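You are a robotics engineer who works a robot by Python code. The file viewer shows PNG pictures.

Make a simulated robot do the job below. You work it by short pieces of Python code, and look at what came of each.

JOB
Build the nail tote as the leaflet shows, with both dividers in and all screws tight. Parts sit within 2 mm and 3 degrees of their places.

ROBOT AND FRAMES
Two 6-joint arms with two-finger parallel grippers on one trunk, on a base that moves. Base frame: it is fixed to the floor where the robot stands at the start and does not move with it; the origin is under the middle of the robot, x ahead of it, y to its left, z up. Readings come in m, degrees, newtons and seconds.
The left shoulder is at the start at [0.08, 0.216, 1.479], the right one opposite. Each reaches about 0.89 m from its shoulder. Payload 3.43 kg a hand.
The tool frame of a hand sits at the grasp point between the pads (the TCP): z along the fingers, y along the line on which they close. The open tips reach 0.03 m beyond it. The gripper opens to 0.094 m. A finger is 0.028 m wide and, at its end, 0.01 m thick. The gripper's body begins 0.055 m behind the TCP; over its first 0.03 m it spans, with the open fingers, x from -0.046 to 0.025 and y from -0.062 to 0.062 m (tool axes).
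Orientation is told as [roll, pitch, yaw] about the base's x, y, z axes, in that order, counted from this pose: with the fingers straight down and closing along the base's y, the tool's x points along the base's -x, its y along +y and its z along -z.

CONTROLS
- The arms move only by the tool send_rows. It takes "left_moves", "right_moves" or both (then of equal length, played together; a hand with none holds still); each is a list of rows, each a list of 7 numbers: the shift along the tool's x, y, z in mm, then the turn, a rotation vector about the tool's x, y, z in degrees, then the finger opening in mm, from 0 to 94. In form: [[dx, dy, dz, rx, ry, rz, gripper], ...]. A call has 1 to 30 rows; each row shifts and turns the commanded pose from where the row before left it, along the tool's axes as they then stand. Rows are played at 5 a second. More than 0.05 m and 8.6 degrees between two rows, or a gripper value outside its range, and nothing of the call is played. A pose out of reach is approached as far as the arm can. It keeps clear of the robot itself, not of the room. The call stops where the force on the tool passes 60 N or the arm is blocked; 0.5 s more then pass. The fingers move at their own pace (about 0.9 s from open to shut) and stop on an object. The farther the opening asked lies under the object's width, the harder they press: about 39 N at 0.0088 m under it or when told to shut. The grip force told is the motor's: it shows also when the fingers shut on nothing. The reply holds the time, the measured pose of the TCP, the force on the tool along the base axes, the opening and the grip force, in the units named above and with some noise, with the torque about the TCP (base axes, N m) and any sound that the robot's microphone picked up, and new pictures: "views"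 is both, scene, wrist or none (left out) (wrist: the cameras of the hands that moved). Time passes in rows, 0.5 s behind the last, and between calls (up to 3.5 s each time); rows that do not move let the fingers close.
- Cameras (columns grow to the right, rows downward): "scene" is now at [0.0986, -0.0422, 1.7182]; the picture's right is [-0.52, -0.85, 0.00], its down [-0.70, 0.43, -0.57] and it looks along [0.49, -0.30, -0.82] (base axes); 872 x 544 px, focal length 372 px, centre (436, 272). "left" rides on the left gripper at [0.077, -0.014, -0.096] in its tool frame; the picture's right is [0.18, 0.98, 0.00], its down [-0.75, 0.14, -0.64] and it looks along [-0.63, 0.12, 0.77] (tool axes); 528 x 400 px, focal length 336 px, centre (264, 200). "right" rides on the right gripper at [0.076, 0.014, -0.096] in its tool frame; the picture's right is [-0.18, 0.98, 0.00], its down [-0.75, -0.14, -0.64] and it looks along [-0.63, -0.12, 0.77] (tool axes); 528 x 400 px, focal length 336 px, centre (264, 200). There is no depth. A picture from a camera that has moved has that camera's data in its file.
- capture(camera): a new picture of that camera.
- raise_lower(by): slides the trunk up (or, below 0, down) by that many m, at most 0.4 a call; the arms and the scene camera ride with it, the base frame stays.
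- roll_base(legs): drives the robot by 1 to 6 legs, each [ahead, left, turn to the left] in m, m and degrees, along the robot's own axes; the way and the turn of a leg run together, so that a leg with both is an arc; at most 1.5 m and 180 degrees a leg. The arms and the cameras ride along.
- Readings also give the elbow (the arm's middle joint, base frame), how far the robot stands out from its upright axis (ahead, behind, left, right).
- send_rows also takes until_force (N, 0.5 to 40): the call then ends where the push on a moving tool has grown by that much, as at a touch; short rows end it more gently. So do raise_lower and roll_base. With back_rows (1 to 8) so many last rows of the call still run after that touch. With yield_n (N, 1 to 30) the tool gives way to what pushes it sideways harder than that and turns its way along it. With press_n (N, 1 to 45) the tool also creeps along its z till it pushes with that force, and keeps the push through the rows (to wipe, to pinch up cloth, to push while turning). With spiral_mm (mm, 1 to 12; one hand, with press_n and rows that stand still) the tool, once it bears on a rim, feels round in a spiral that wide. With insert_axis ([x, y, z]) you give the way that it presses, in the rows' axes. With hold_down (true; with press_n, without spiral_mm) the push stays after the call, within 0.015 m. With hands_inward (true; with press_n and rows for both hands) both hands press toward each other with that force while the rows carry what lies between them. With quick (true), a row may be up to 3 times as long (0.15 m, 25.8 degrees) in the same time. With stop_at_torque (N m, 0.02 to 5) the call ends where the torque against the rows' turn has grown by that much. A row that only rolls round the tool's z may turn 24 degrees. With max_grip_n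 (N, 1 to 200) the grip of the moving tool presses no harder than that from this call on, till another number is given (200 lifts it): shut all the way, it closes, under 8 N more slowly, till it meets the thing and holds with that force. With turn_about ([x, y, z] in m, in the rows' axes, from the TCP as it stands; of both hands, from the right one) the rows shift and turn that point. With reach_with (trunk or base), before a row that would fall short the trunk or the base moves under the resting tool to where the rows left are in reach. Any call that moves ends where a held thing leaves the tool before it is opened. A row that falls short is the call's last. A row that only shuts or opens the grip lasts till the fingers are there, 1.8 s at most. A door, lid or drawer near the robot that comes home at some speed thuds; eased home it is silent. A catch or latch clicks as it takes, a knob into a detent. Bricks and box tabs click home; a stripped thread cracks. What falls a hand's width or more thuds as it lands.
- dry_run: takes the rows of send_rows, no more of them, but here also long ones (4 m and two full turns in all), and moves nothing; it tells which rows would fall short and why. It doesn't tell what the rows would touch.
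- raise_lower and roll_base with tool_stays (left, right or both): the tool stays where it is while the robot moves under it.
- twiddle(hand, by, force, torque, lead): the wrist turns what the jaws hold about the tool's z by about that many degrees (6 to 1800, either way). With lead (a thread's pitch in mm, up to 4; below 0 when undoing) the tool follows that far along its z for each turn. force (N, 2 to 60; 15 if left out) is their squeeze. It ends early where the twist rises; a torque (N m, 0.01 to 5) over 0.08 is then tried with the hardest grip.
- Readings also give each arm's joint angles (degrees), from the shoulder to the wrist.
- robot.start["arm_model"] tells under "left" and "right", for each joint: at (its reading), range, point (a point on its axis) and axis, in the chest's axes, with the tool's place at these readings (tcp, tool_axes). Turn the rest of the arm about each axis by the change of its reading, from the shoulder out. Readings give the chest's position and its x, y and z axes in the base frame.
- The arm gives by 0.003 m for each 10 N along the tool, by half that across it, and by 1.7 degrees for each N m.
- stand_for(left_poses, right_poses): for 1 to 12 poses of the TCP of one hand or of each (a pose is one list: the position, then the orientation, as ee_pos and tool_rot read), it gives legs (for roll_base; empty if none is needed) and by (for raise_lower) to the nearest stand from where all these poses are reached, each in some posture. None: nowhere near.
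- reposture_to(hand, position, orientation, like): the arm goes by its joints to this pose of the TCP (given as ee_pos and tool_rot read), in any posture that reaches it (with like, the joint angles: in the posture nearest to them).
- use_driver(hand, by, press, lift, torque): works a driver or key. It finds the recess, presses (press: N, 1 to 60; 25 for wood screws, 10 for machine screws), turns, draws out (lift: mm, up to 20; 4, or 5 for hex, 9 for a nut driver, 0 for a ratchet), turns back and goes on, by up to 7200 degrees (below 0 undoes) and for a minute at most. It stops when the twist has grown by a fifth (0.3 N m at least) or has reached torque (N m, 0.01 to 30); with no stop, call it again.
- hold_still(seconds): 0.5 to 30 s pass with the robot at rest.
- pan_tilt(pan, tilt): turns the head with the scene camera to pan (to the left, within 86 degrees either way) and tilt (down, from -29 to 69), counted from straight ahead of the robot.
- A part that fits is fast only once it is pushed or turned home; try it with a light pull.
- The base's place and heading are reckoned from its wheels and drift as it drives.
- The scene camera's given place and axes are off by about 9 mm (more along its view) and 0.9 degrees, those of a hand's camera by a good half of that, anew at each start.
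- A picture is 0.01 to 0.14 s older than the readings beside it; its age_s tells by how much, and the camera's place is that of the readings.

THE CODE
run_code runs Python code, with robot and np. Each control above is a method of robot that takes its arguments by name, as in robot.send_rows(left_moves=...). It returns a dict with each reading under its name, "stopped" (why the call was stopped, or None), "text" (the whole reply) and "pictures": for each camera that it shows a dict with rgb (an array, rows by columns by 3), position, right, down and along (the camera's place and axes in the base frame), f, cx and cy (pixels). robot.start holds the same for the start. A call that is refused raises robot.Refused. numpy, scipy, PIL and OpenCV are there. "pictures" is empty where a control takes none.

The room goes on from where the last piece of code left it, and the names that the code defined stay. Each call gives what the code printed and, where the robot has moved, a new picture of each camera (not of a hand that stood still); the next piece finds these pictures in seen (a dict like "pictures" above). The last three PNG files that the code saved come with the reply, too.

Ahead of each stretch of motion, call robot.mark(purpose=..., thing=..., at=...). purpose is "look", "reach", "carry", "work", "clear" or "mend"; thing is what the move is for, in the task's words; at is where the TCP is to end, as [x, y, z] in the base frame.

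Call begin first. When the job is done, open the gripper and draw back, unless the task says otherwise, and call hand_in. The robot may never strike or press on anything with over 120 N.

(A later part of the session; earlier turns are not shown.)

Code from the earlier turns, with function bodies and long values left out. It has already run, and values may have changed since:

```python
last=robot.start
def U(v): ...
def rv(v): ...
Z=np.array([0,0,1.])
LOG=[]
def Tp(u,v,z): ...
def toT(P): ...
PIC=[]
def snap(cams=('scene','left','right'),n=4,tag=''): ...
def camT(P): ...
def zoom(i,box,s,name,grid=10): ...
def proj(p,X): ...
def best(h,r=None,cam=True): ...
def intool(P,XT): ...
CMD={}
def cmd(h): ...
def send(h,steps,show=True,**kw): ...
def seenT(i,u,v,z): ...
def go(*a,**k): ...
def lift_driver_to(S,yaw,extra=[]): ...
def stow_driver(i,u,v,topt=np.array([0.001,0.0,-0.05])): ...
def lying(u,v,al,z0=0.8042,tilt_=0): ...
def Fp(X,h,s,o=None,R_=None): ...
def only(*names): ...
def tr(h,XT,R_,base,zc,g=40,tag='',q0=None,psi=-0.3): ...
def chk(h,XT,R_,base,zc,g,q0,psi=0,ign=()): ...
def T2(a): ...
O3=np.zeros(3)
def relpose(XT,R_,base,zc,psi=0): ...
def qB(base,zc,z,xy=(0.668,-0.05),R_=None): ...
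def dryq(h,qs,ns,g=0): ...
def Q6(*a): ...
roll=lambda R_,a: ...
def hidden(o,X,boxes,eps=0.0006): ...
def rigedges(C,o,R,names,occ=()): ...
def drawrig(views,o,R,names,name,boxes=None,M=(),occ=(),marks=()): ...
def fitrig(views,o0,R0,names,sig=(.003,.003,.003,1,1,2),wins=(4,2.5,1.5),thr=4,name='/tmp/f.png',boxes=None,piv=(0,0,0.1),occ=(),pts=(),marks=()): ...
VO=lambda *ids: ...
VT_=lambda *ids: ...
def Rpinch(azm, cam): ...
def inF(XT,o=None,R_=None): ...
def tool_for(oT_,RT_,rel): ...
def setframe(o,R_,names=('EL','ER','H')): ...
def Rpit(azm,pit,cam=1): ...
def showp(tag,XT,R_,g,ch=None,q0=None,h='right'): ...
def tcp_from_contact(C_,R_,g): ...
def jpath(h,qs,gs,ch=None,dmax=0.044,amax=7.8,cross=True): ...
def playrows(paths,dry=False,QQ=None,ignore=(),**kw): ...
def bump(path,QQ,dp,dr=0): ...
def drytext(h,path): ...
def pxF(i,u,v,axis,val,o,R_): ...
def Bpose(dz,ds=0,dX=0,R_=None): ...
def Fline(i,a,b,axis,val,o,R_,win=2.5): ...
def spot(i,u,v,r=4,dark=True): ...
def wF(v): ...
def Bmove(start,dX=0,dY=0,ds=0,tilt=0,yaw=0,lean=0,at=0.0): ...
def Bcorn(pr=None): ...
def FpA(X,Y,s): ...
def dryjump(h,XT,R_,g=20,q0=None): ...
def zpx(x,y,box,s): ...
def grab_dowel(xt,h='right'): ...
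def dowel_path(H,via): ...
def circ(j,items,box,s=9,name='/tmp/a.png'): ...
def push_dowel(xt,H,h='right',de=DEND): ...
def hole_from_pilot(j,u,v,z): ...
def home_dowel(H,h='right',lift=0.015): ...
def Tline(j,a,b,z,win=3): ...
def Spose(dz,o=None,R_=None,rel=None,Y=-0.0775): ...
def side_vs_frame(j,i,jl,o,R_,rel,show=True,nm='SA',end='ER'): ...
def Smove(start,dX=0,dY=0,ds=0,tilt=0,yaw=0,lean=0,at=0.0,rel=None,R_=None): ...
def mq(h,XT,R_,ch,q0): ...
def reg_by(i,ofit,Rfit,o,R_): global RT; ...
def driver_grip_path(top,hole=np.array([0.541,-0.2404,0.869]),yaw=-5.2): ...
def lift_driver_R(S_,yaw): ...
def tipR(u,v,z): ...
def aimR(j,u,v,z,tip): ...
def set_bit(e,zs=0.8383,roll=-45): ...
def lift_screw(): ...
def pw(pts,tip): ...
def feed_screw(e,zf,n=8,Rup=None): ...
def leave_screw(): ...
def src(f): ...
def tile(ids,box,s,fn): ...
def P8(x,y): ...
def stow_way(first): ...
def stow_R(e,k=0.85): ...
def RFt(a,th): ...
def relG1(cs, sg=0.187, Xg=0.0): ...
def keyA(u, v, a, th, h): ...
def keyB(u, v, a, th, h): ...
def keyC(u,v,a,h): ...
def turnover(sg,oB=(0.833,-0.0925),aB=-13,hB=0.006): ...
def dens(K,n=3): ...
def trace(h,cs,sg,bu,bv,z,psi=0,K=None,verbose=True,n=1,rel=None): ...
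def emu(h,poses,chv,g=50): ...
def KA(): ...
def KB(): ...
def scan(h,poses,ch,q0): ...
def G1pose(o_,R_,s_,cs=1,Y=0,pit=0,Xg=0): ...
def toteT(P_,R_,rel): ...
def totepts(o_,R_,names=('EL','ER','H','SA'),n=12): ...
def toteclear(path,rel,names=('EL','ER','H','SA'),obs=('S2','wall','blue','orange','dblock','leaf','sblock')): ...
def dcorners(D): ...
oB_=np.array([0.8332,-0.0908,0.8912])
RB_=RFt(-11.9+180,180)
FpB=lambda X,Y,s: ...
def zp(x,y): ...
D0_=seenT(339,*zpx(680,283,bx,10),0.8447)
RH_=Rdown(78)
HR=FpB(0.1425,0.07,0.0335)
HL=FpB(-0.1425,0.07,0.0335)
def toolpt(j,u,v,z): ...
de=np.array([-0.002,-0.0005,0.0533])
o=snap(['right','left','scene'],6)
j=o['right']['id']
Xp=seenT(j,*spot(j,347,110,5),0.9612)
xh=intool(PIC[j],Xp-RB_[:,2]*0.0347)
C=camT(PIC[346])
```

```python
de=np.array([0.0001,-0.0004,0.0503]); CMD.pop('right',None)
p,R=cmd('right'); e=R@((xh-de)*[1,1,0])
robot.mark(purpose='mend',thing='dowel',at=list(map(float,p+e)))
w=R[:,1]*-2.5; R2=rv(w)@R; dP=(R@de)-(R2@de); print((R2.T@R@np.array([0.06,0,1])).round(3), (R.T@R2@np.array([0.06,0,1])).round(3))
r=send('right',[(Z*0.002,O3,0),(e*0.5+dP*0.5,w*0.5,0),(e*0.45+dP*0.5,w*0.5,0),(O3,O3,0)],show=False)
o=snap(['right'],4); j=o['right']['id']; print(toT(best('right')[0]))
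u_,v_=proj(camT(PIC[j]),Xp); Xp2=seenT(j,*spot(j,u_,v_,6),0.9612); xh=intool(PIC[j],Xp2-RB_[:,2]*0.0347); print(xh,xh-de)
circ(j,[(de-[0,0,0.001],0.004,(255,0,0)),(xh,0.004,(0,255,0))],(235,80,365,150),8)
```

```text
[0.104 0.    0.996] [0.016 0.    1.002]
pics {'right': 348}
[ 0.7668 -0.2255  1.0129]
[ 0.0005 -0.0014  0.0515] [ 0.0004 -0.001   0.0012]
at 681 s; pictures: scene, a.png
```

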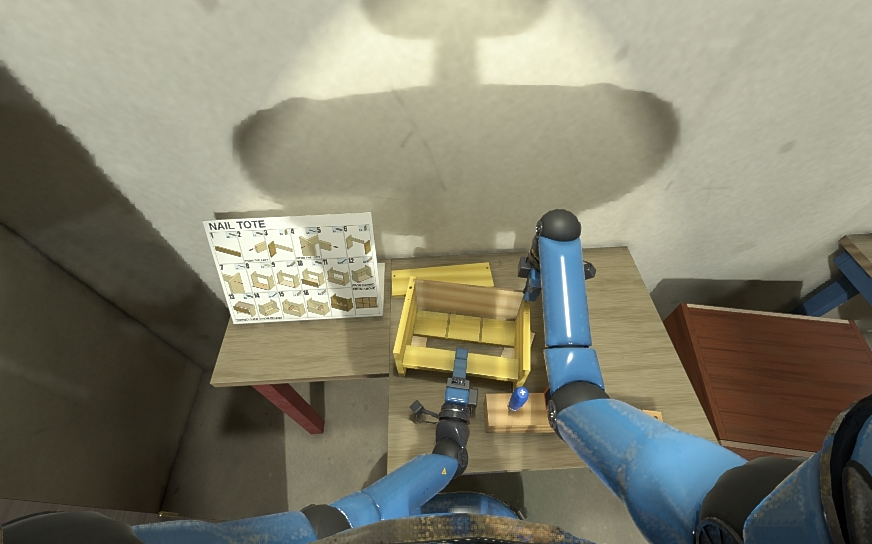

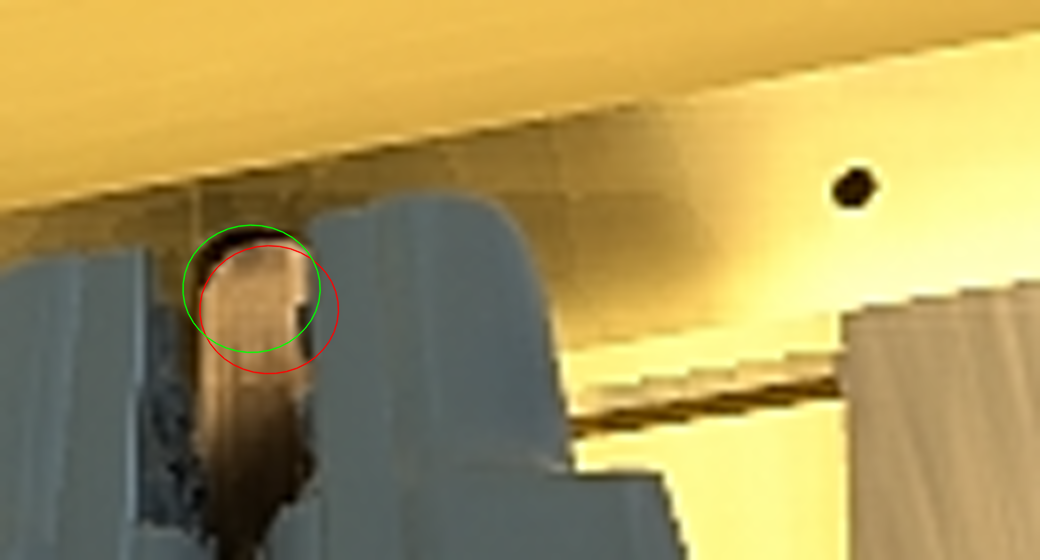

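```python
robot.mark(purpose='work',thing='dowel',at=list(map(float,Tp(HR[0],HR[1],HR[2]+0.039))))
r=send('right',[(-Z*0.0015,O3,0)]*3+[(-Z*0.0025,O3,0)]*6,until_force=16)
print('depth',(HR[2]-(toT(best('right')[0])[2]-de[2]))*1000)
o=snap(['right'],3); j=o['right']['id']; zoom(j,(215,75,365,170),7,'/tmp/a.png',False)
```

```text
t 683.7 stopped: stopped in row 9 (right hand): the force on the tool changed by as much as was asked; the commanded pose now lies on the row's line, as far along as the tool got
  left [0.6232, -0.1957, 0.8903] [90.1, -0.2, -115.9] F [-1.7, -0.5, -1.6]  T [0.09, -0.23, 0.08] w 0.022 gf 39.3
  right [0.6957, -0.3913, 1.0024] [-0.4, -2.8, 64.5] F [2.0, 1.7, 0.8]  T [0.05, 0.02, 0.02] w 0.0062 gf 39.0
  > stops so far: 2, the hardest at 89 N
  > stopped in row 9 (right hand): the force on the tool changed by as much as was asked; the commanded pose now lies on the row's line, as far along as the tool got
depth 9.454976008342996
pics {'right': 349}
at 684 s; pictures: scene, right, a.png
```

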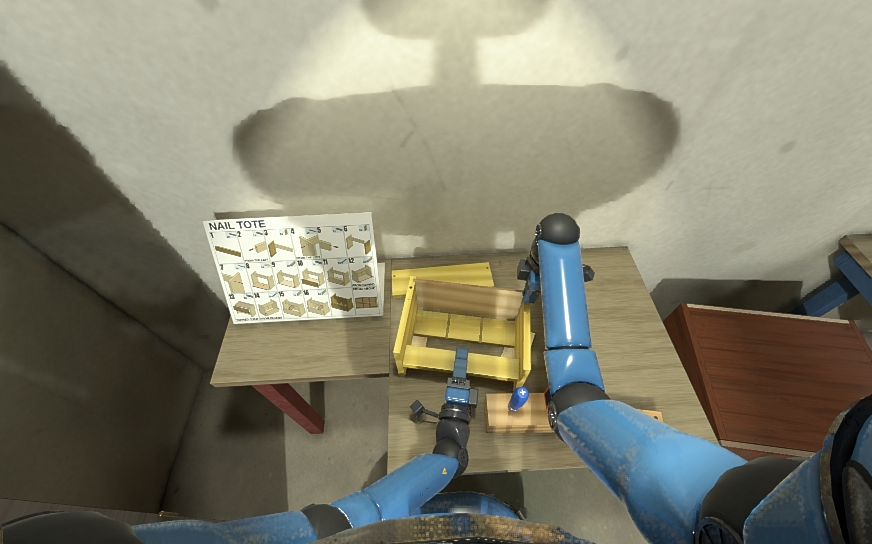

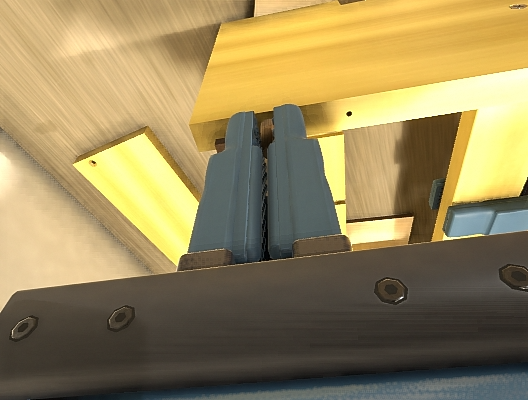

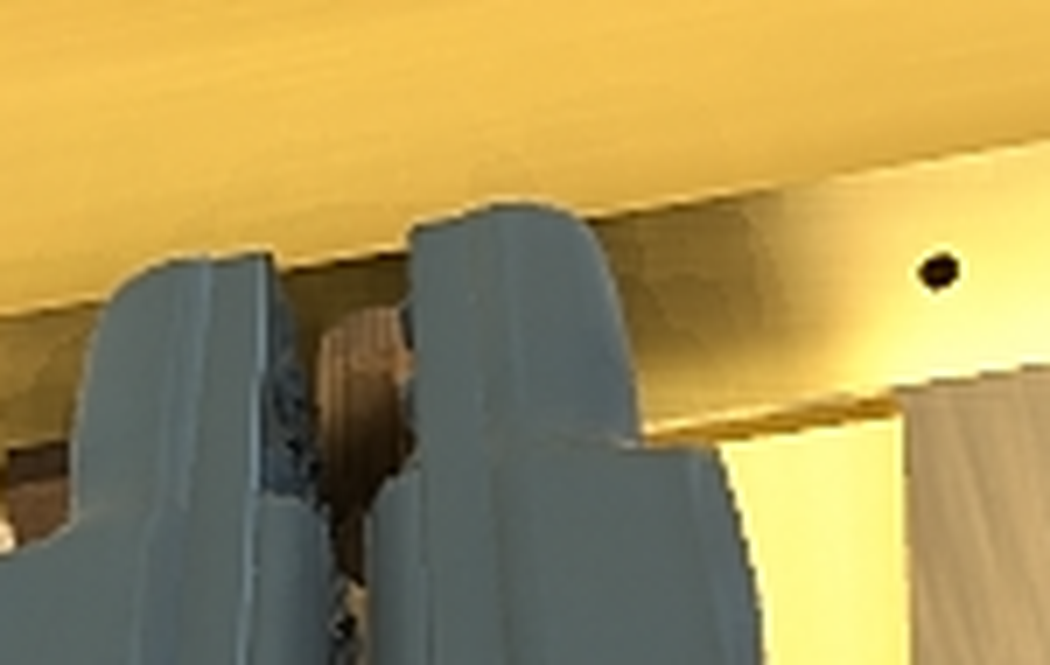

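```python
def home_dowel2(H,lift=0.017,h='right'):
    CMD.pop(h,None); p,R=best(h); F=last[h+'_force'][2]; w=np.degrees(np.cross(R[:,2],-Z)); tip=np.array([0,0,0.03]); dP=R@tip-rv(w)@R@tip
    send(h,[(Z*F*0.00055,O3,0),(O3,O3,15),(Z*lift+dP,w,15),(O3,O3,0)],show=False)
    print('above',(toT(best(h)[0])[2]-H[2])*1000,last[h+'_grip_width'])
    assert last[h+'_grip_width']<0.002
    for k in range(4):
        r=send(h,[(O3,O3,0)]*(14 if k==0 else 4),press_n=45,show=False); z=(toT(best(h)[0])[2]-H[2])*1000
        print(r['t'],'above',round(z,1),r[h+'_force'],r[h+'_wrist_torque'],r.get('heard'),r['stopped'],'L',r['left_force'])
        if r['stopped'] or r[h+'_force'][2]>40: break
    return r
r=home_dowel2(HR)
```

```text
above 57.57405163865681 0.0002
688.7 above 38.5 [-4.9, -1.0, 44.6] [-0.02, 0.11, 0.12] None None L [6.0, -5.1, -6.6]
at 689 s; pictures: scene, right
```

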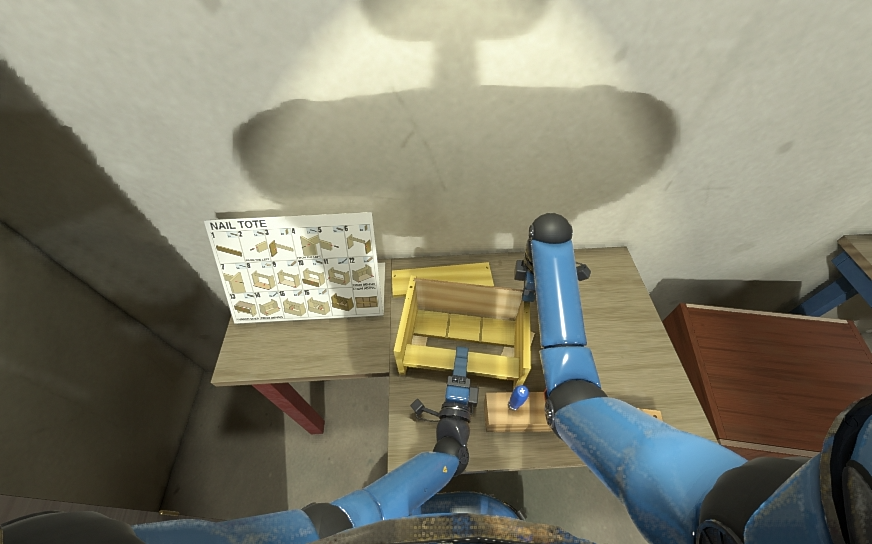

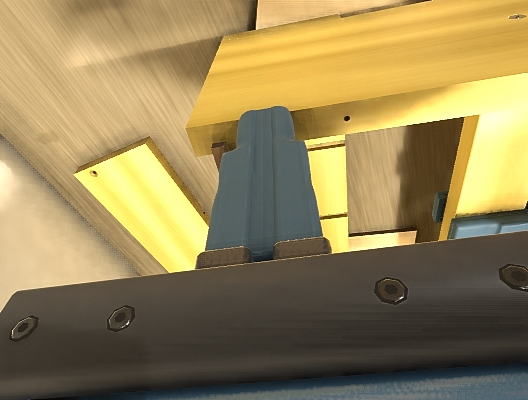

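```python
robot.mark(purpose='clear',thing='dowel',at=list(map(float,best('right')[0]+Z*0.018)))
r=send('right',[(Z*0.022,O3,0),(Z*0.022,O3,10)],show=False); CMD.clear(); print(toT(best('right')[0]),r['right_force'],r['left_force'])
o=snap(['right'],3); j=o['right']['id']; zoom(j,(215,60,365,155),7,'/tmp/b.png',False)
W=[(Tp(0.755,-0.305,1.015),RH_,20),(Tp(0.60,-0.46,0.955),RH_,20),(Tp(D0_[0]+0.012,D0_[1],0.905),RH_,20),(Tp(D0_[0],D0_[1],0.8447+0.042),RH_,20)]
robot.mark(purpose='reach',thing='dowel',at=list(map(float,Tp(D0_[0],D0_[1],0.8447+0.0215))))
r=go(right=W,speed=0.85,blend=0.5,tail=1)
o=snap(['right'],4); j=o['right']['id']; zoom(j,(225,80,315,175),10,'/tmp/a.png',False)
```

```text
[ 0.7676 -0.2249  1.0227] [0.0, 0.6, 0.9] [0.5, -0.5, -2.8]
pics {'right': 350}
right rows 12 min margin 3.2 max step 5.3 end [  56.   -1.    0.   96.    0.  -95. -134.]
  near: {'f_EL': (0.03, 'finger', 0), 'f_B': (0.03, 'finger', 0), 'sblock': (0.028, 'finger', 11)}
t 692.4 stopped: None
  left [0.6215, -0.1968, 0.8912] [89.9, -0.3, -115.8] F [-0.3, 1.3, -1.0]  T [0.01, -0.22, 0.11] w 0.022 gf 38.6
  right [0.3556, -0.5776, 0.8842] [-0.1, -0.3, 64.5] F [-0.6, -0.1, -0.4]  T [-0.01, 0.01, -0.04] w 0.0202 gf 0.1
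  > stops so far: 2, the hardest at 89 N
   right T [ 0.4817 -0.4869  0.8836] err mm [ 0.2  1.1 -3.1] deg 0.34
pics {'right': 351}
at 692 s; pictures: scene, right, b.png, a.png
```

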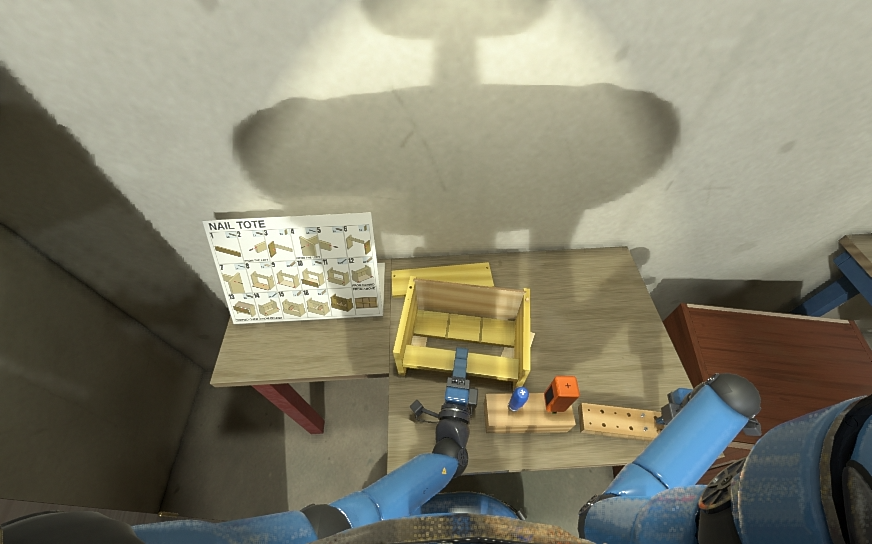

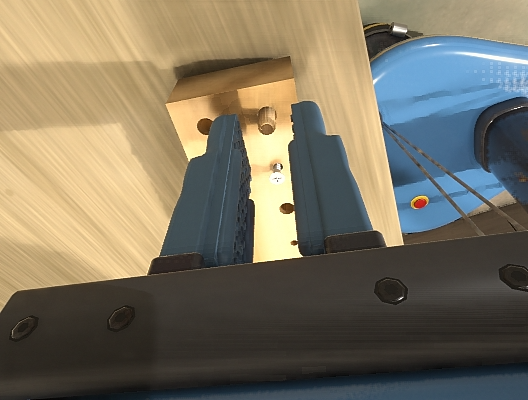

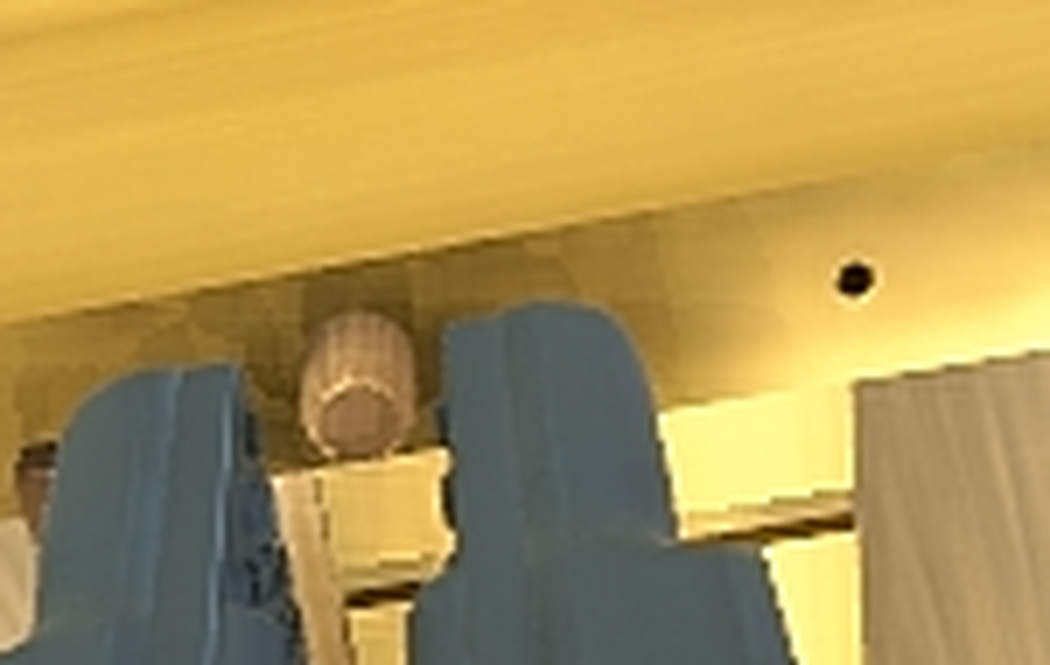

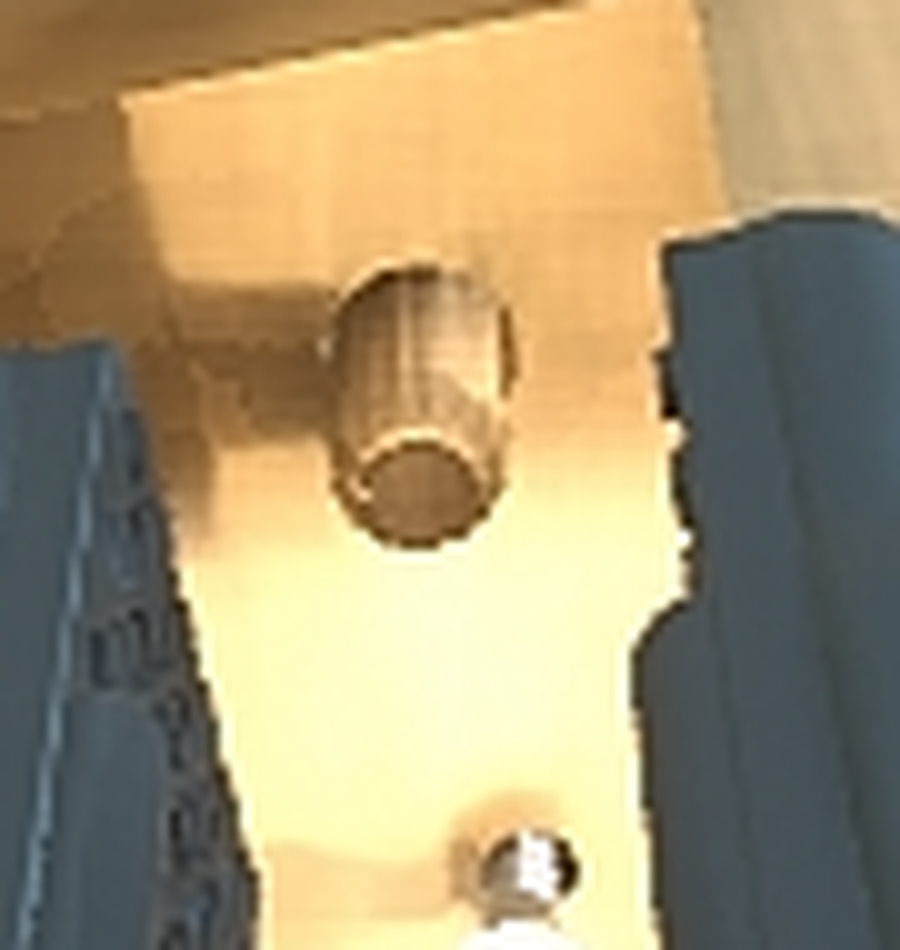

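```python
bx=(225,80,315,175)
xt=intool(PIC[351],seenT(351,*zpx(420,495,bx,10),0.8447)); print(xt); p0,R0_=best('right'); top0=p0+R0_@xt
r=grab_dowel(xt)
p1,R1_=best('right'); print('top in tool',R1_.T@(top0-p1))
W=dowel_path(HL,[(0.62,-0.46,0.975),(0.775,-0.31,1.028),(0.815,-0.12,1.04)])
p=go(right=W,dry=True,speed=0.85,blend=0.45)
print([np.round(toT(x[0]),3).tolist() for x in p['right']])
```

```text
[ 0.0005 -0.0011  0.0386]
t 693.7 stopped: None
  left [0.6214, -0.1969, 0.8912] [89.9, -0.3, -115.8] F [1.1, -0.8, -0.5] [0.57, 0.45, -1.21] T [0.17, -0.08, 0.12] w 0.022 gf 39.1
  right [0.3567, -0.5802, 0.8686] [0.0, -0.3, 64.5] F [-1.3, 0.4, 0.6] [-0.01, -0.13, 0.32] T [0.01, 0.0, 0.0] w 0.0063 gf 39.2
  > stops so far: 2, the hardest at 89 N
top in tool [0.0002 0.001  0.0238]
right rows 21 min margin 4.0 max step 7.5 end [-25.  44.   0.  52.  -0. -96. -53.]
  near: {'f_B': (0.025, 'finger', 20), 'f_ER': (0.029, 'finger', 20)}
every row is in reach
[[0.483, -0.489, 0.891], [0.497, -0.486, 0.925], [0.533, -0.478, 0.94], [0.569, -0.471, 0.954], [0.605, -0.463, 0.969], [0.637, -0.444, 0.981], [0.664, -0.417, 0.99], [0.692, -0.391, 0.999], [0.719, -0.364, 1.009], [0.746, -0.338, 1.018], [0.772, -0.309, 1.027], [0.783, -0.272, 1.03], [0.791, -0.233, 1.033], [0.799, -0.195, 1.035], [0.807, -0.156, 1.038], [0.815, -0.118, 1.039], [0.818, -0.079, 1.035], [0.822, -0.04, 1.031], [0.825, -0.001, 1.026], [0.828, 0.038, 1.022], [0.83, 0.056, 1.02]]
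at 694 s; pictures: scene, right
```

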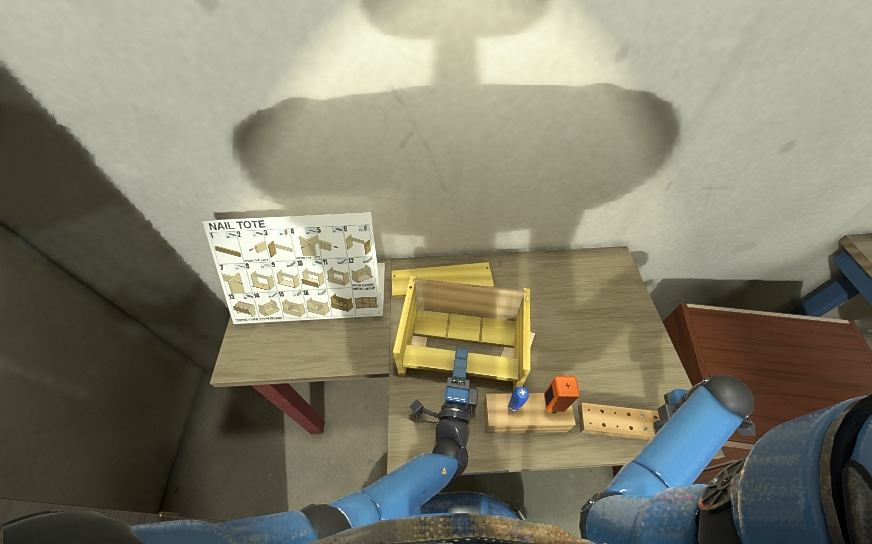

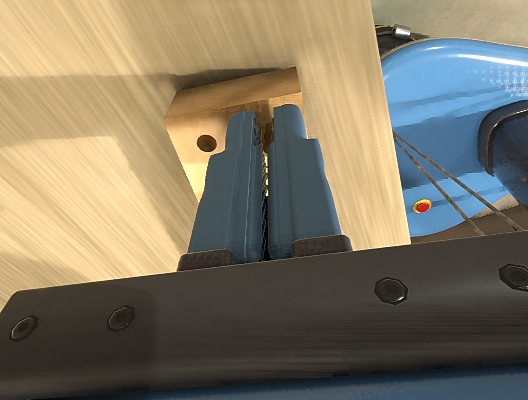

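```python
W=dowel_path(HL+[-0.001,0,0.002],[(0.63,-0.46,0.975),(0.782,-0.31,1.032),(0.81,-0.10,1.048)])
robot.mark(purpose='carry',thing='dowel',at=list(map(float,W[-1][0])))
r=go(right=W,speed=0.85,blend=0.45,tail=1)
o=snap(['right','left'],4); j=o['right']['id']
xh=intool(PIC[j],HL); print(xh)
circ(j,[(np.array([0,0,0.0535]),0.004,(255,0,0)),(xh,0.004,(0,255,0))],(225,65,365,150),8)
```

```text
right rows 21 min margin 3.2 max step 8.1 end [-25.  44.   0.  53.  -0. -96. -53.]
  near: {'f_B': (0.028, 'finger', 20)}
t 698.3 stopped: None
  left [0.6212, -0.1968, 0.8912] [89.9, -0.3, -115.8] F [0.4, -0.2, -0.9]  T [0.17, -0.1, 0.13] w 0.022 gf 38.9
  right [0.8192, -0.1326, 1.0235] [-0.1, -0.2, 64.5] F [1.3, -0.2, 0.3]  T [0.01, 0.0, 0.04] w 0.0063 gf 39.3
  > stops so far: 2, the hardest at 89 N
   right T [0.8281 0.0558 1.0236] err mm [-0.6  0.4  1.8] deg 0.28
pics {'right': 352, 'left': 353}
[ 0.0003 -0.0018  0.0625]
at 698 s; pictures: scene, right, a.png
```

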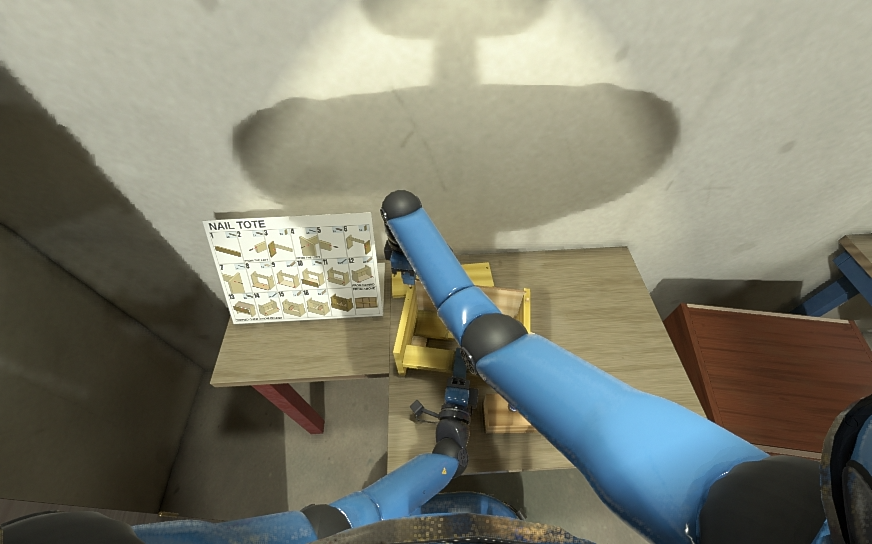

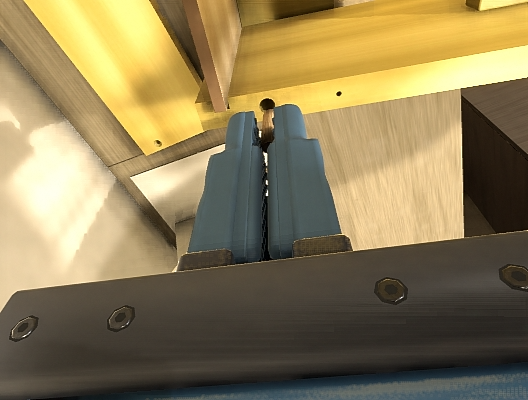

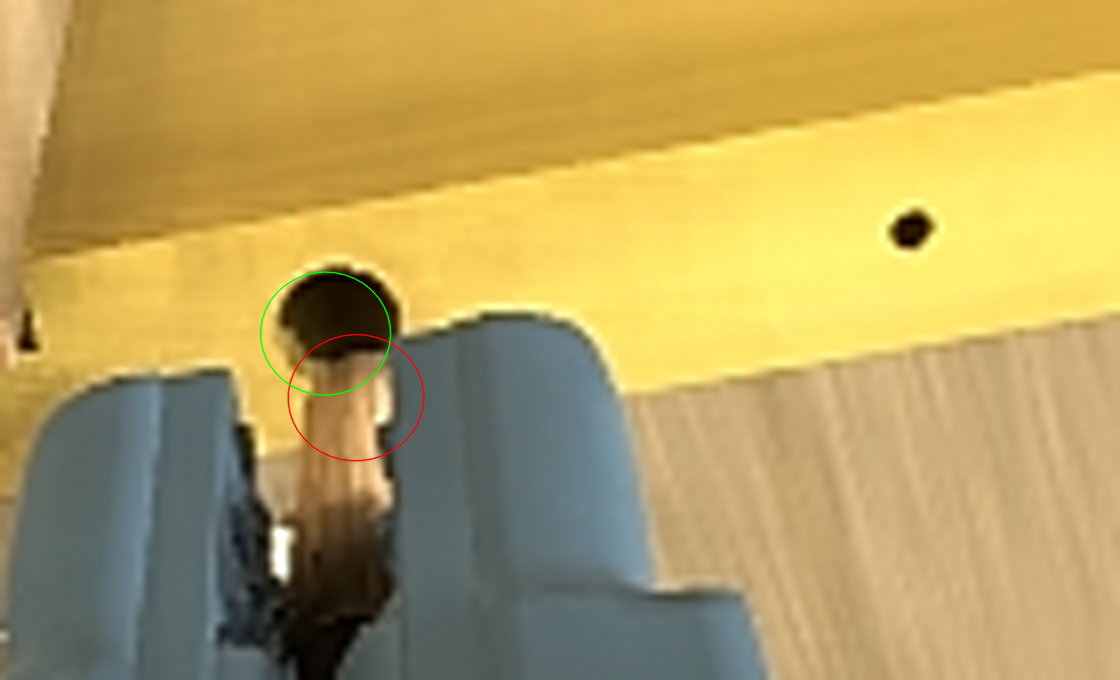

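```python
bx=(225,65,365,150)
de=np.array([-0.0007,0.0009,0.0538])
xh=intool(PIC[352],seenT(352,*zpx(340,325,bx,8),0.9612)); Xp=seenT(352,*spot(352,339,93,5),0.9612); print(xh,intool(PIC[352],Xp-RB_[:,2]*0.0347),Xp,inF(Xp,oB_,RB_))
p,R=cmd('right'); e=R@((xh-de)*[1,1,0]); gap=xh[2]-de[2]
r=send('right',[(e*0.55-Z*(gap-0.0025)*0.55,O3,0),(e*0.3-Z*(gap-0.0025)*0.45,O3,0),(O3,O3,0)],show=False)
o=snap(['right'],4); j=o['right']['id']; print(toT(best('right')[0]))
u_,v_=proj(camT(PIC[j]),Xp); Xp2=seenT(j,*spot(j,u_,v_,6),0.9612); xh=intool(PIC[j],Xp2-RB_[:,2]*0.0347); print(xh,xh-de)
circ(j,[(de-[0,0,0.001],0.004,(255,0,0)),(xh,0.004,(0,255,0))],(235,80,365,150),8); zoom(j,(245,90,295,140),16,'/tmp/b.png',False)
```

```text
[ 0.0007 -0.0008  0.0625] [ 0.0005 -0.0009  0.0625] [0.7949 0.0626 0.9612] [-0.1422  0.07    0.0691]
pics {'right': 354}
[0.831  0.055  1.0157]
[0.0004 0.0018 0.0542] [0.0011 0.0009 0.0004]
at 699 s; pictures: scene, right, a.png, b.png
```

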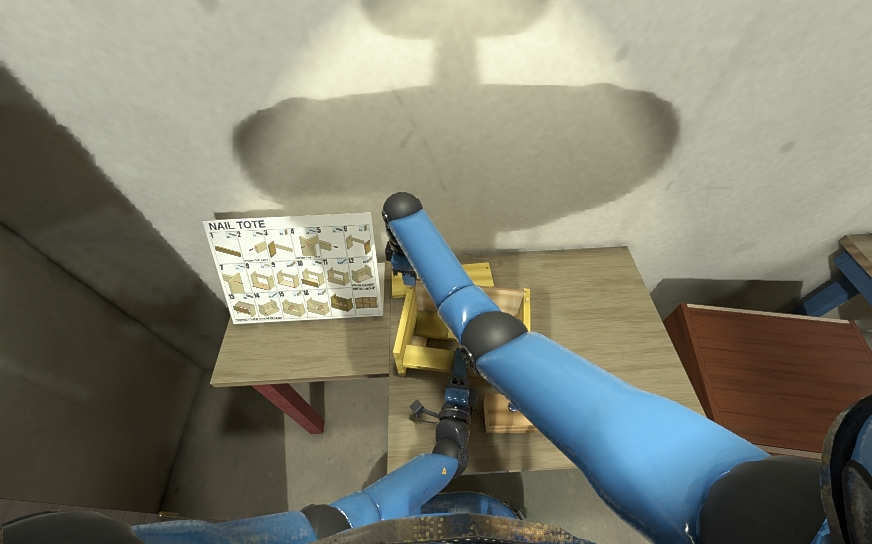

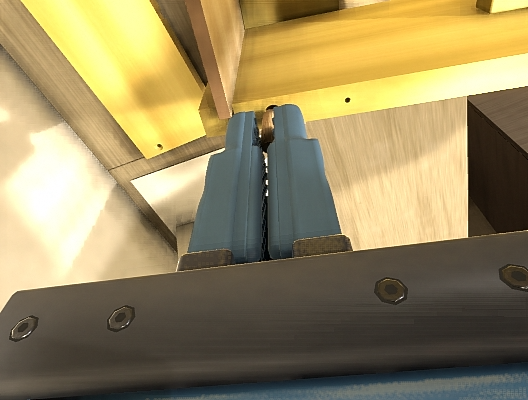

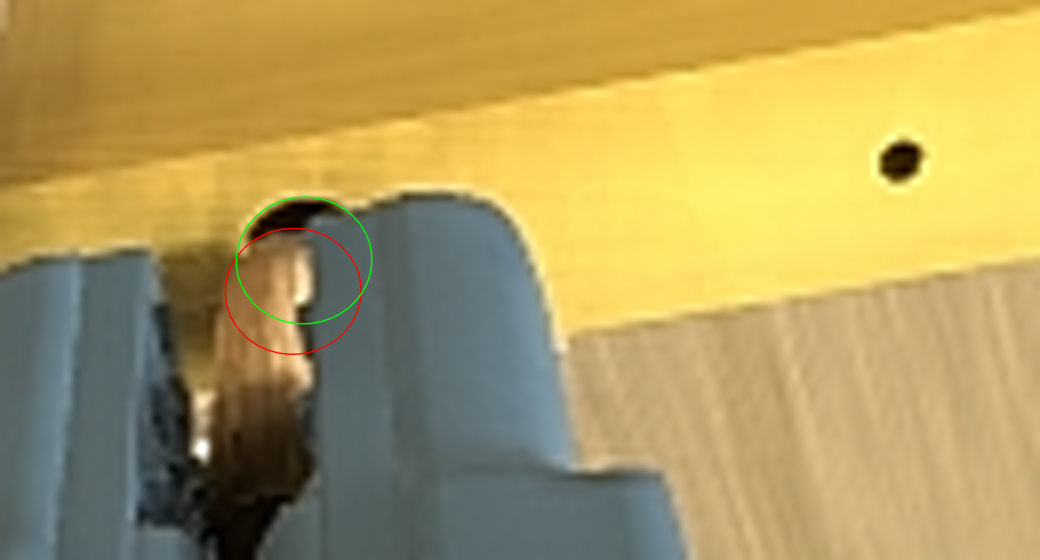

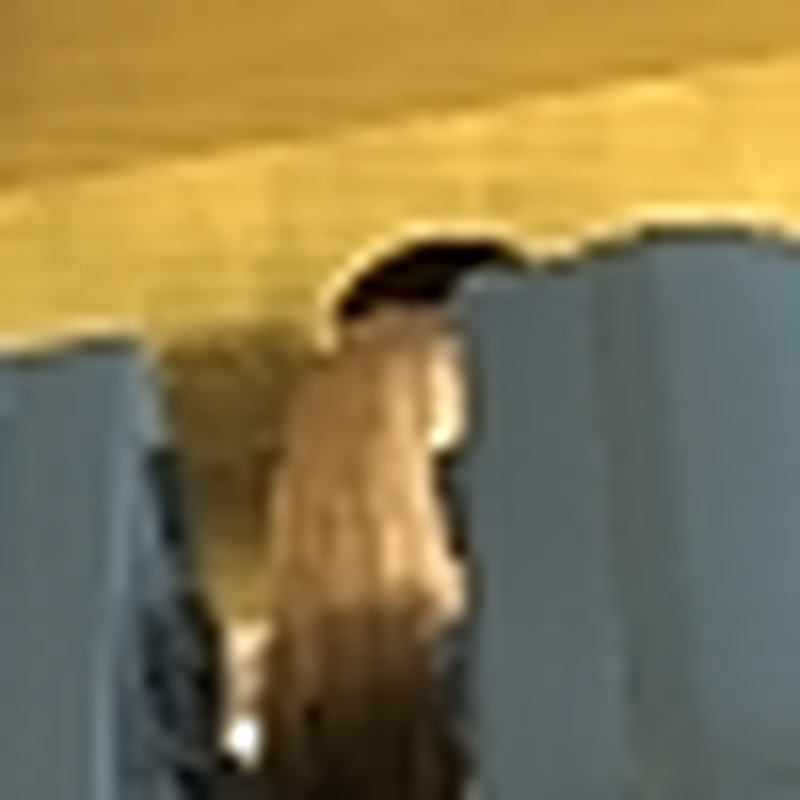

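```python
de=np.array([-0.001,0.0008,0.0538]); p,R=cmd('right'); e=R@((xh-de)*[1,1,0]); w=R[:,0]*2.0; R2=rv(w)@R; dP=R@de-R2@de; print(R.T@R2@np.array([0,0.045,1]),e)
r=send('right',[(e*0.5+dP*0.5+Z*0.0008,w*0.5,0),(e*0.35+dP*0.5,w*0.5,0),(O3,O3,0)],show=False)
o=snap(['right'],4); j=o['right']['id']; print(toT(best('right')[0]))
u_,v_=proj(camT(PIC[j]),Xp); Xp2=seenT(j,*spot(j,u_,v_,6),0.9612); xh=intool(PIC[j],Xp2-RB_[:,2]*0.0347); print(xh,xh-de)
circ(j,[(de-[0,0,0.001],0.004,(255,0,0)),(xh,0.004,(0,255,0))],(235,80,365,150),8); zoom(j,(245,90,295,140),16,'/tmp/b.png',False)
```

```text
[0.     0.0101 1.001 ] [-0.0015 -0.0009 -0.    ]
pics {'right': 355}
[0.828  0.0539 1.0166]
[-0.0015  0.0011  0.0552] [-0.0005  0.0003  0.0014]
at 700 s; pictures: scene, right, a.png, b.png
```

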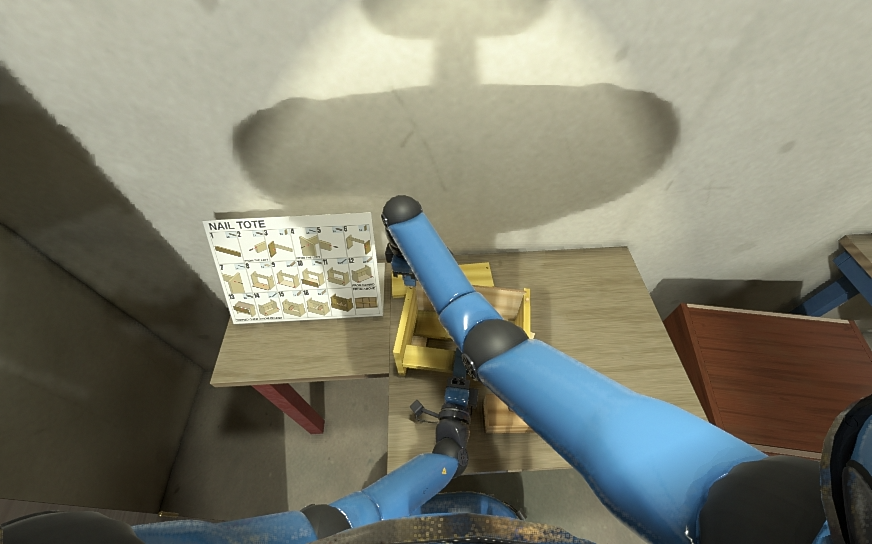

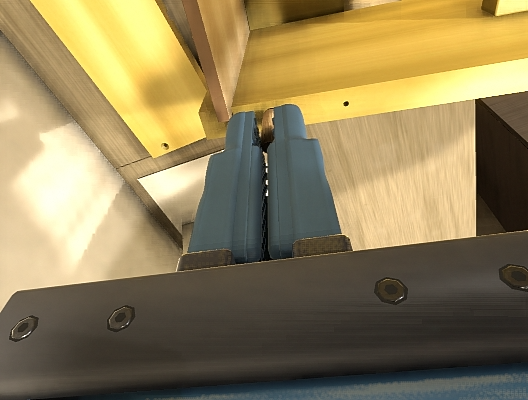

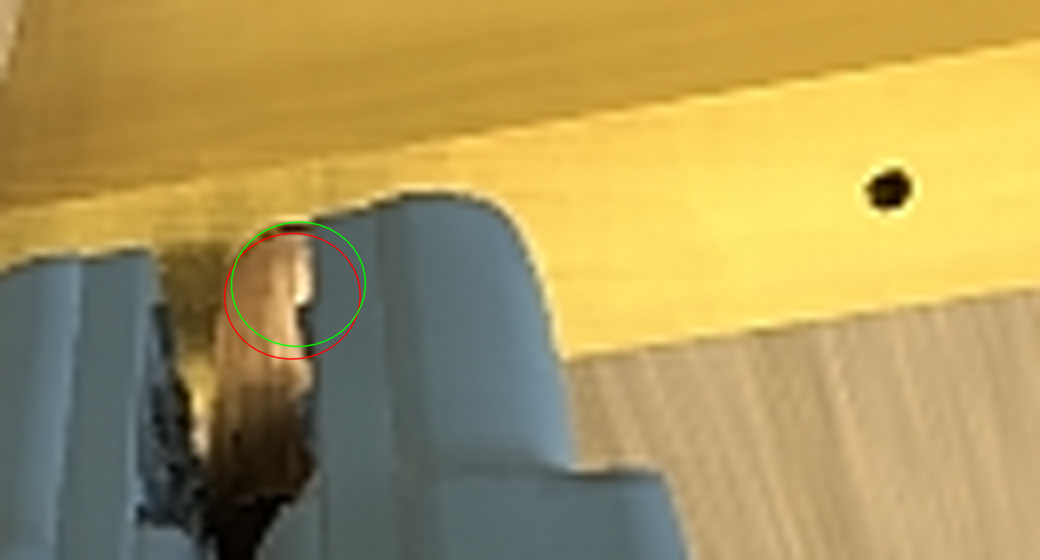

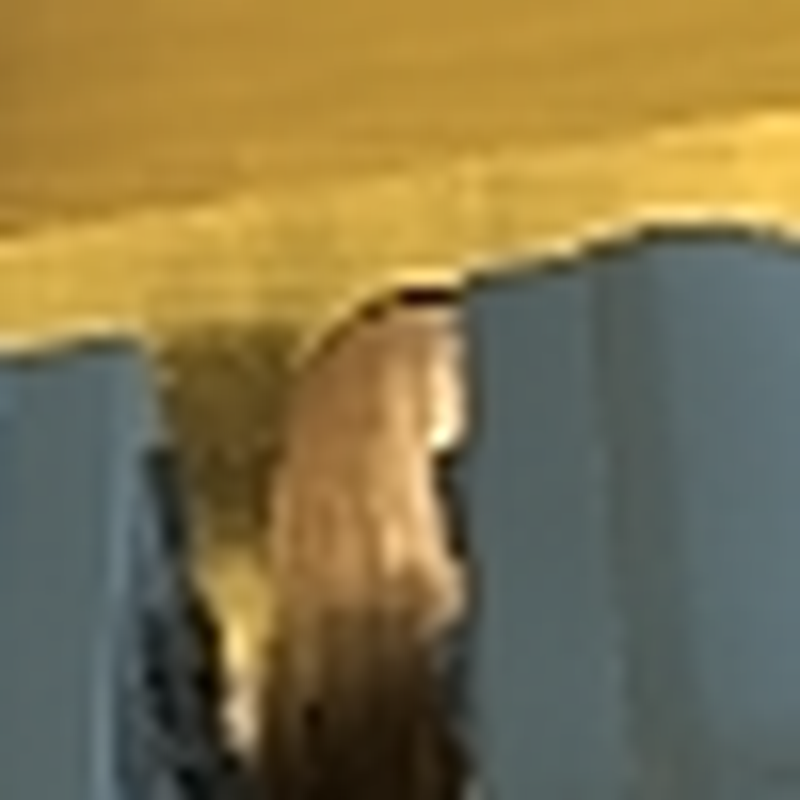

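```python
robot.mark(purpose='work',thing='dowel',at=list(map(float,Tp(HL[0],HL[1],HL[2]+0.039))))
p,R=cmd('right'); e=R@np.array([-0.0004,0.0006,0])
r=send('right',[(e-Z*0.0012,O3,0)]+[(-Z*0.0015,O3,0)]*2+[(-Z*0.0025,O3,0)]*7,until_force=16)
print('depth',(HL[2]-(toT(best('right')[0])[2]-de[2]))*1000)
o=snap(['right'],3); j=o['right']['id']; zoom(j,(215,75,365,170),7,'/tmp/a.png',False)
```

```text
t 702.6 stopped: stopped in row 10 (right hand): the force on the tool changed by as much as was asked; the commanded pose now lies on the row's line, as far along as the tool got
  left [0.6215, -0.1968, 0.8912] [89.9, -0.3, -115.8] F [-3.2, -0.2, -1.0]  T [0.16, -0.1, 0.38] w 0.022 gf 38.9
  right [0.8192, -0.1331, 1.0066] [-2.0, -0.2, 64.0] F [1.2, -0.6, 0.5]  T [0.01, -0.03, 0.0] w 0.0063 gf 39.5
  > stops so far: 2, the hardest at 89 N
  > stopped in row 10 (right hand): the force on the tool changed by as much as was asked; the commanded pose now lies on the row's line, as far along as the tool got
depth 9.588150781120186
pics {'right': 356}
at 703 s; pictures: scene, right, a.png
```

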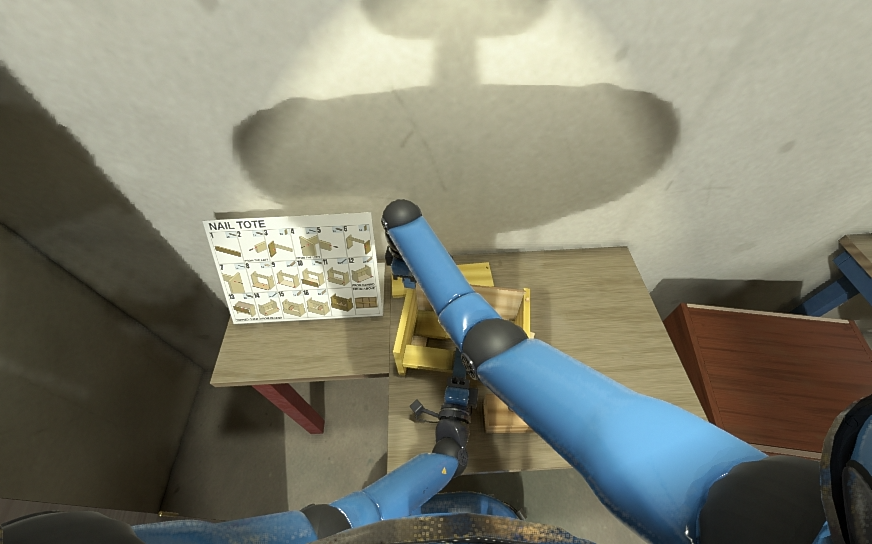

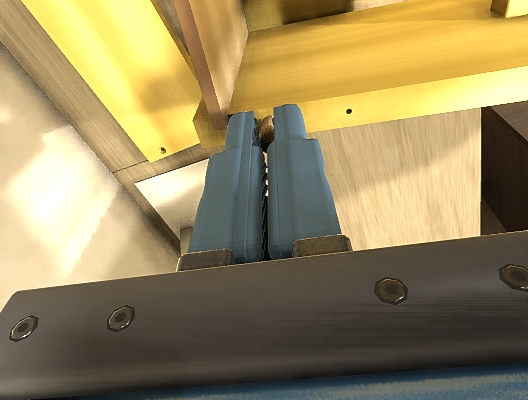

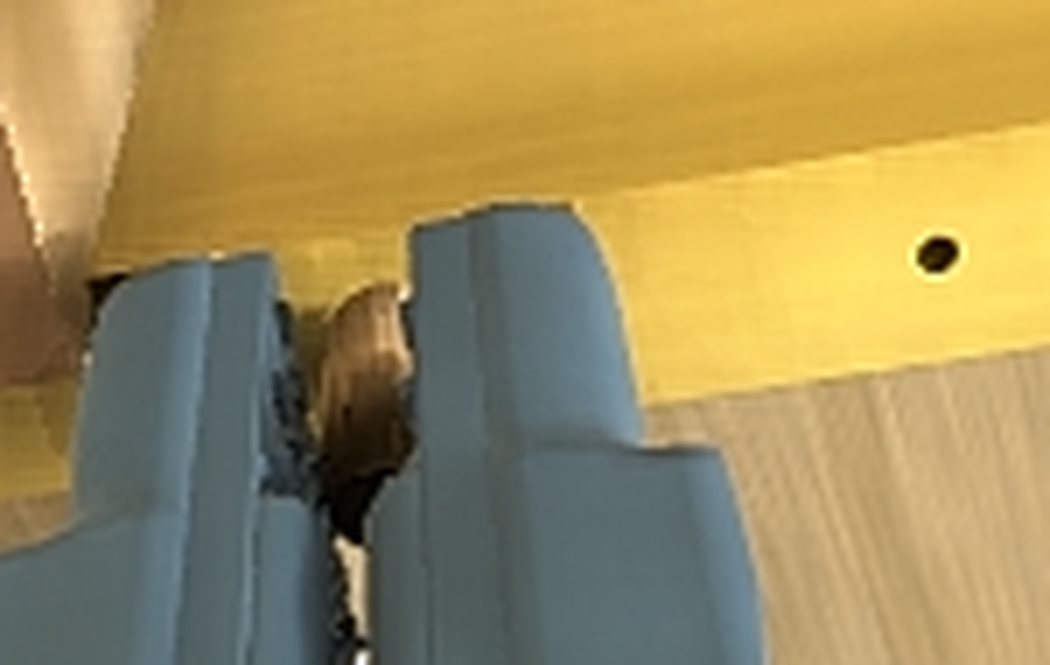

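```python
r=home_dowel2(HL,lift=0.013)
```

```text
above 56.46552482193956 0.0001
707.4 above 39.1 [-9.8, -3.9, 44.8] [-0.1, 0.22, -0.06] None None L [10.3, 1.7, -3.0]
at 707 s; pictures: scene, right
```

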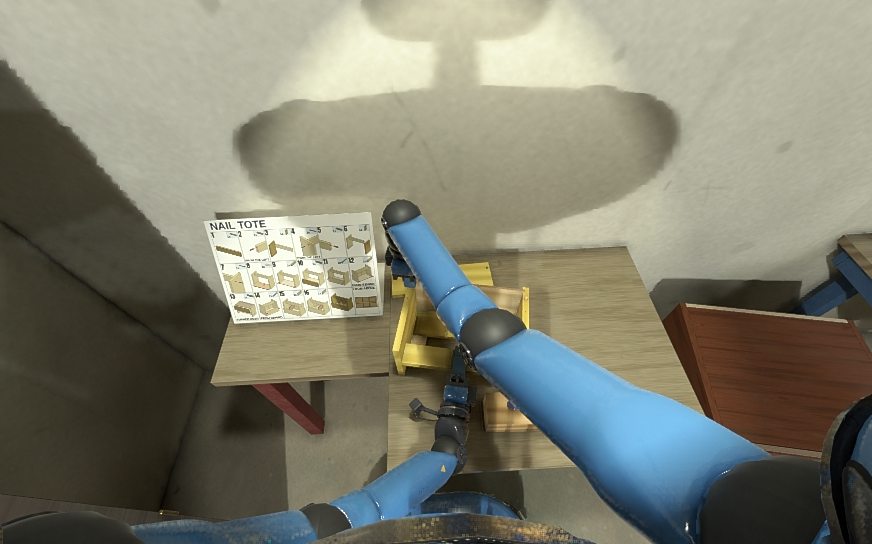

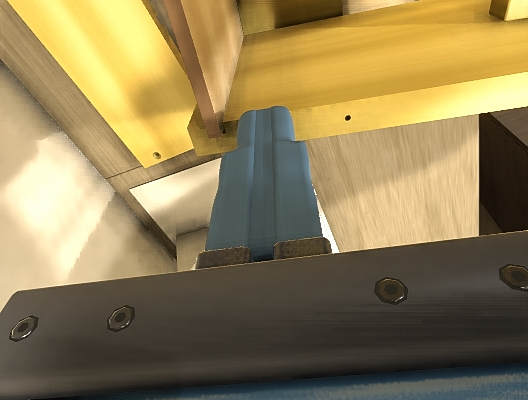

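```python
robot.mark(purpose='clear',thing='dowel',at=list(map(float,best('right')[0]+Z*0.025)))
r=send('right',[(Z*0.025,O3,0),(Z*0.025,O3,20)],show=False); CMD.clear(); print(toT(best('right')[0]),r['right_force'],r['left_force'],r['left_wrist_torque'])
o=snap(['right','left'],3); j=o['right']['id']; zoom(j,(195,60,365,155),6,'/tmp/b.png',False); j0=o['left']['id']
robot.mark(purpose='clear',thing='handle',at=list(map(float,best('left')[0])))
r=send('left',[(O3,O3,32),(O3,O3,32),(O3,O3,32)])
o=snap(['left','scene'],3); j1=o['left']['id']
tile([j0,j1],(100,20,400,280),2,'/tmp/a.png')
```

```text
[0.8296 0.056  1.0268] [-0.1, -1.2, -0.1] [0.4, 0.8, -2.0] [0.12, -0.14, -0.06]
pics {'right': 357, 'left': 358}
t 709.7 stopped: None
  left [0.6253, -0.1973, 0.8904] [90.0, -0.3, -115.8] F [0.2, -0.2, 0.5] [-0.03, 0.05, -0.52] T [0.02, 0.0, 0.01] w 0.0317 gf 0.0
  right [0.8198, -0.1325, 1.0275] [0.0, 0.2, 64.3] F [-0.3, 0.9, 0.8] [-0.01, -0.1, 0.05] T [0.02, 0.01, 0.01] w 0.02 gf 0.0
  > stops so far: 2, the hardest at 89 N
pics {'left': 359, 'scene': 360}
at 710 s; pictures: scene, right, left, b.png, a.png
```

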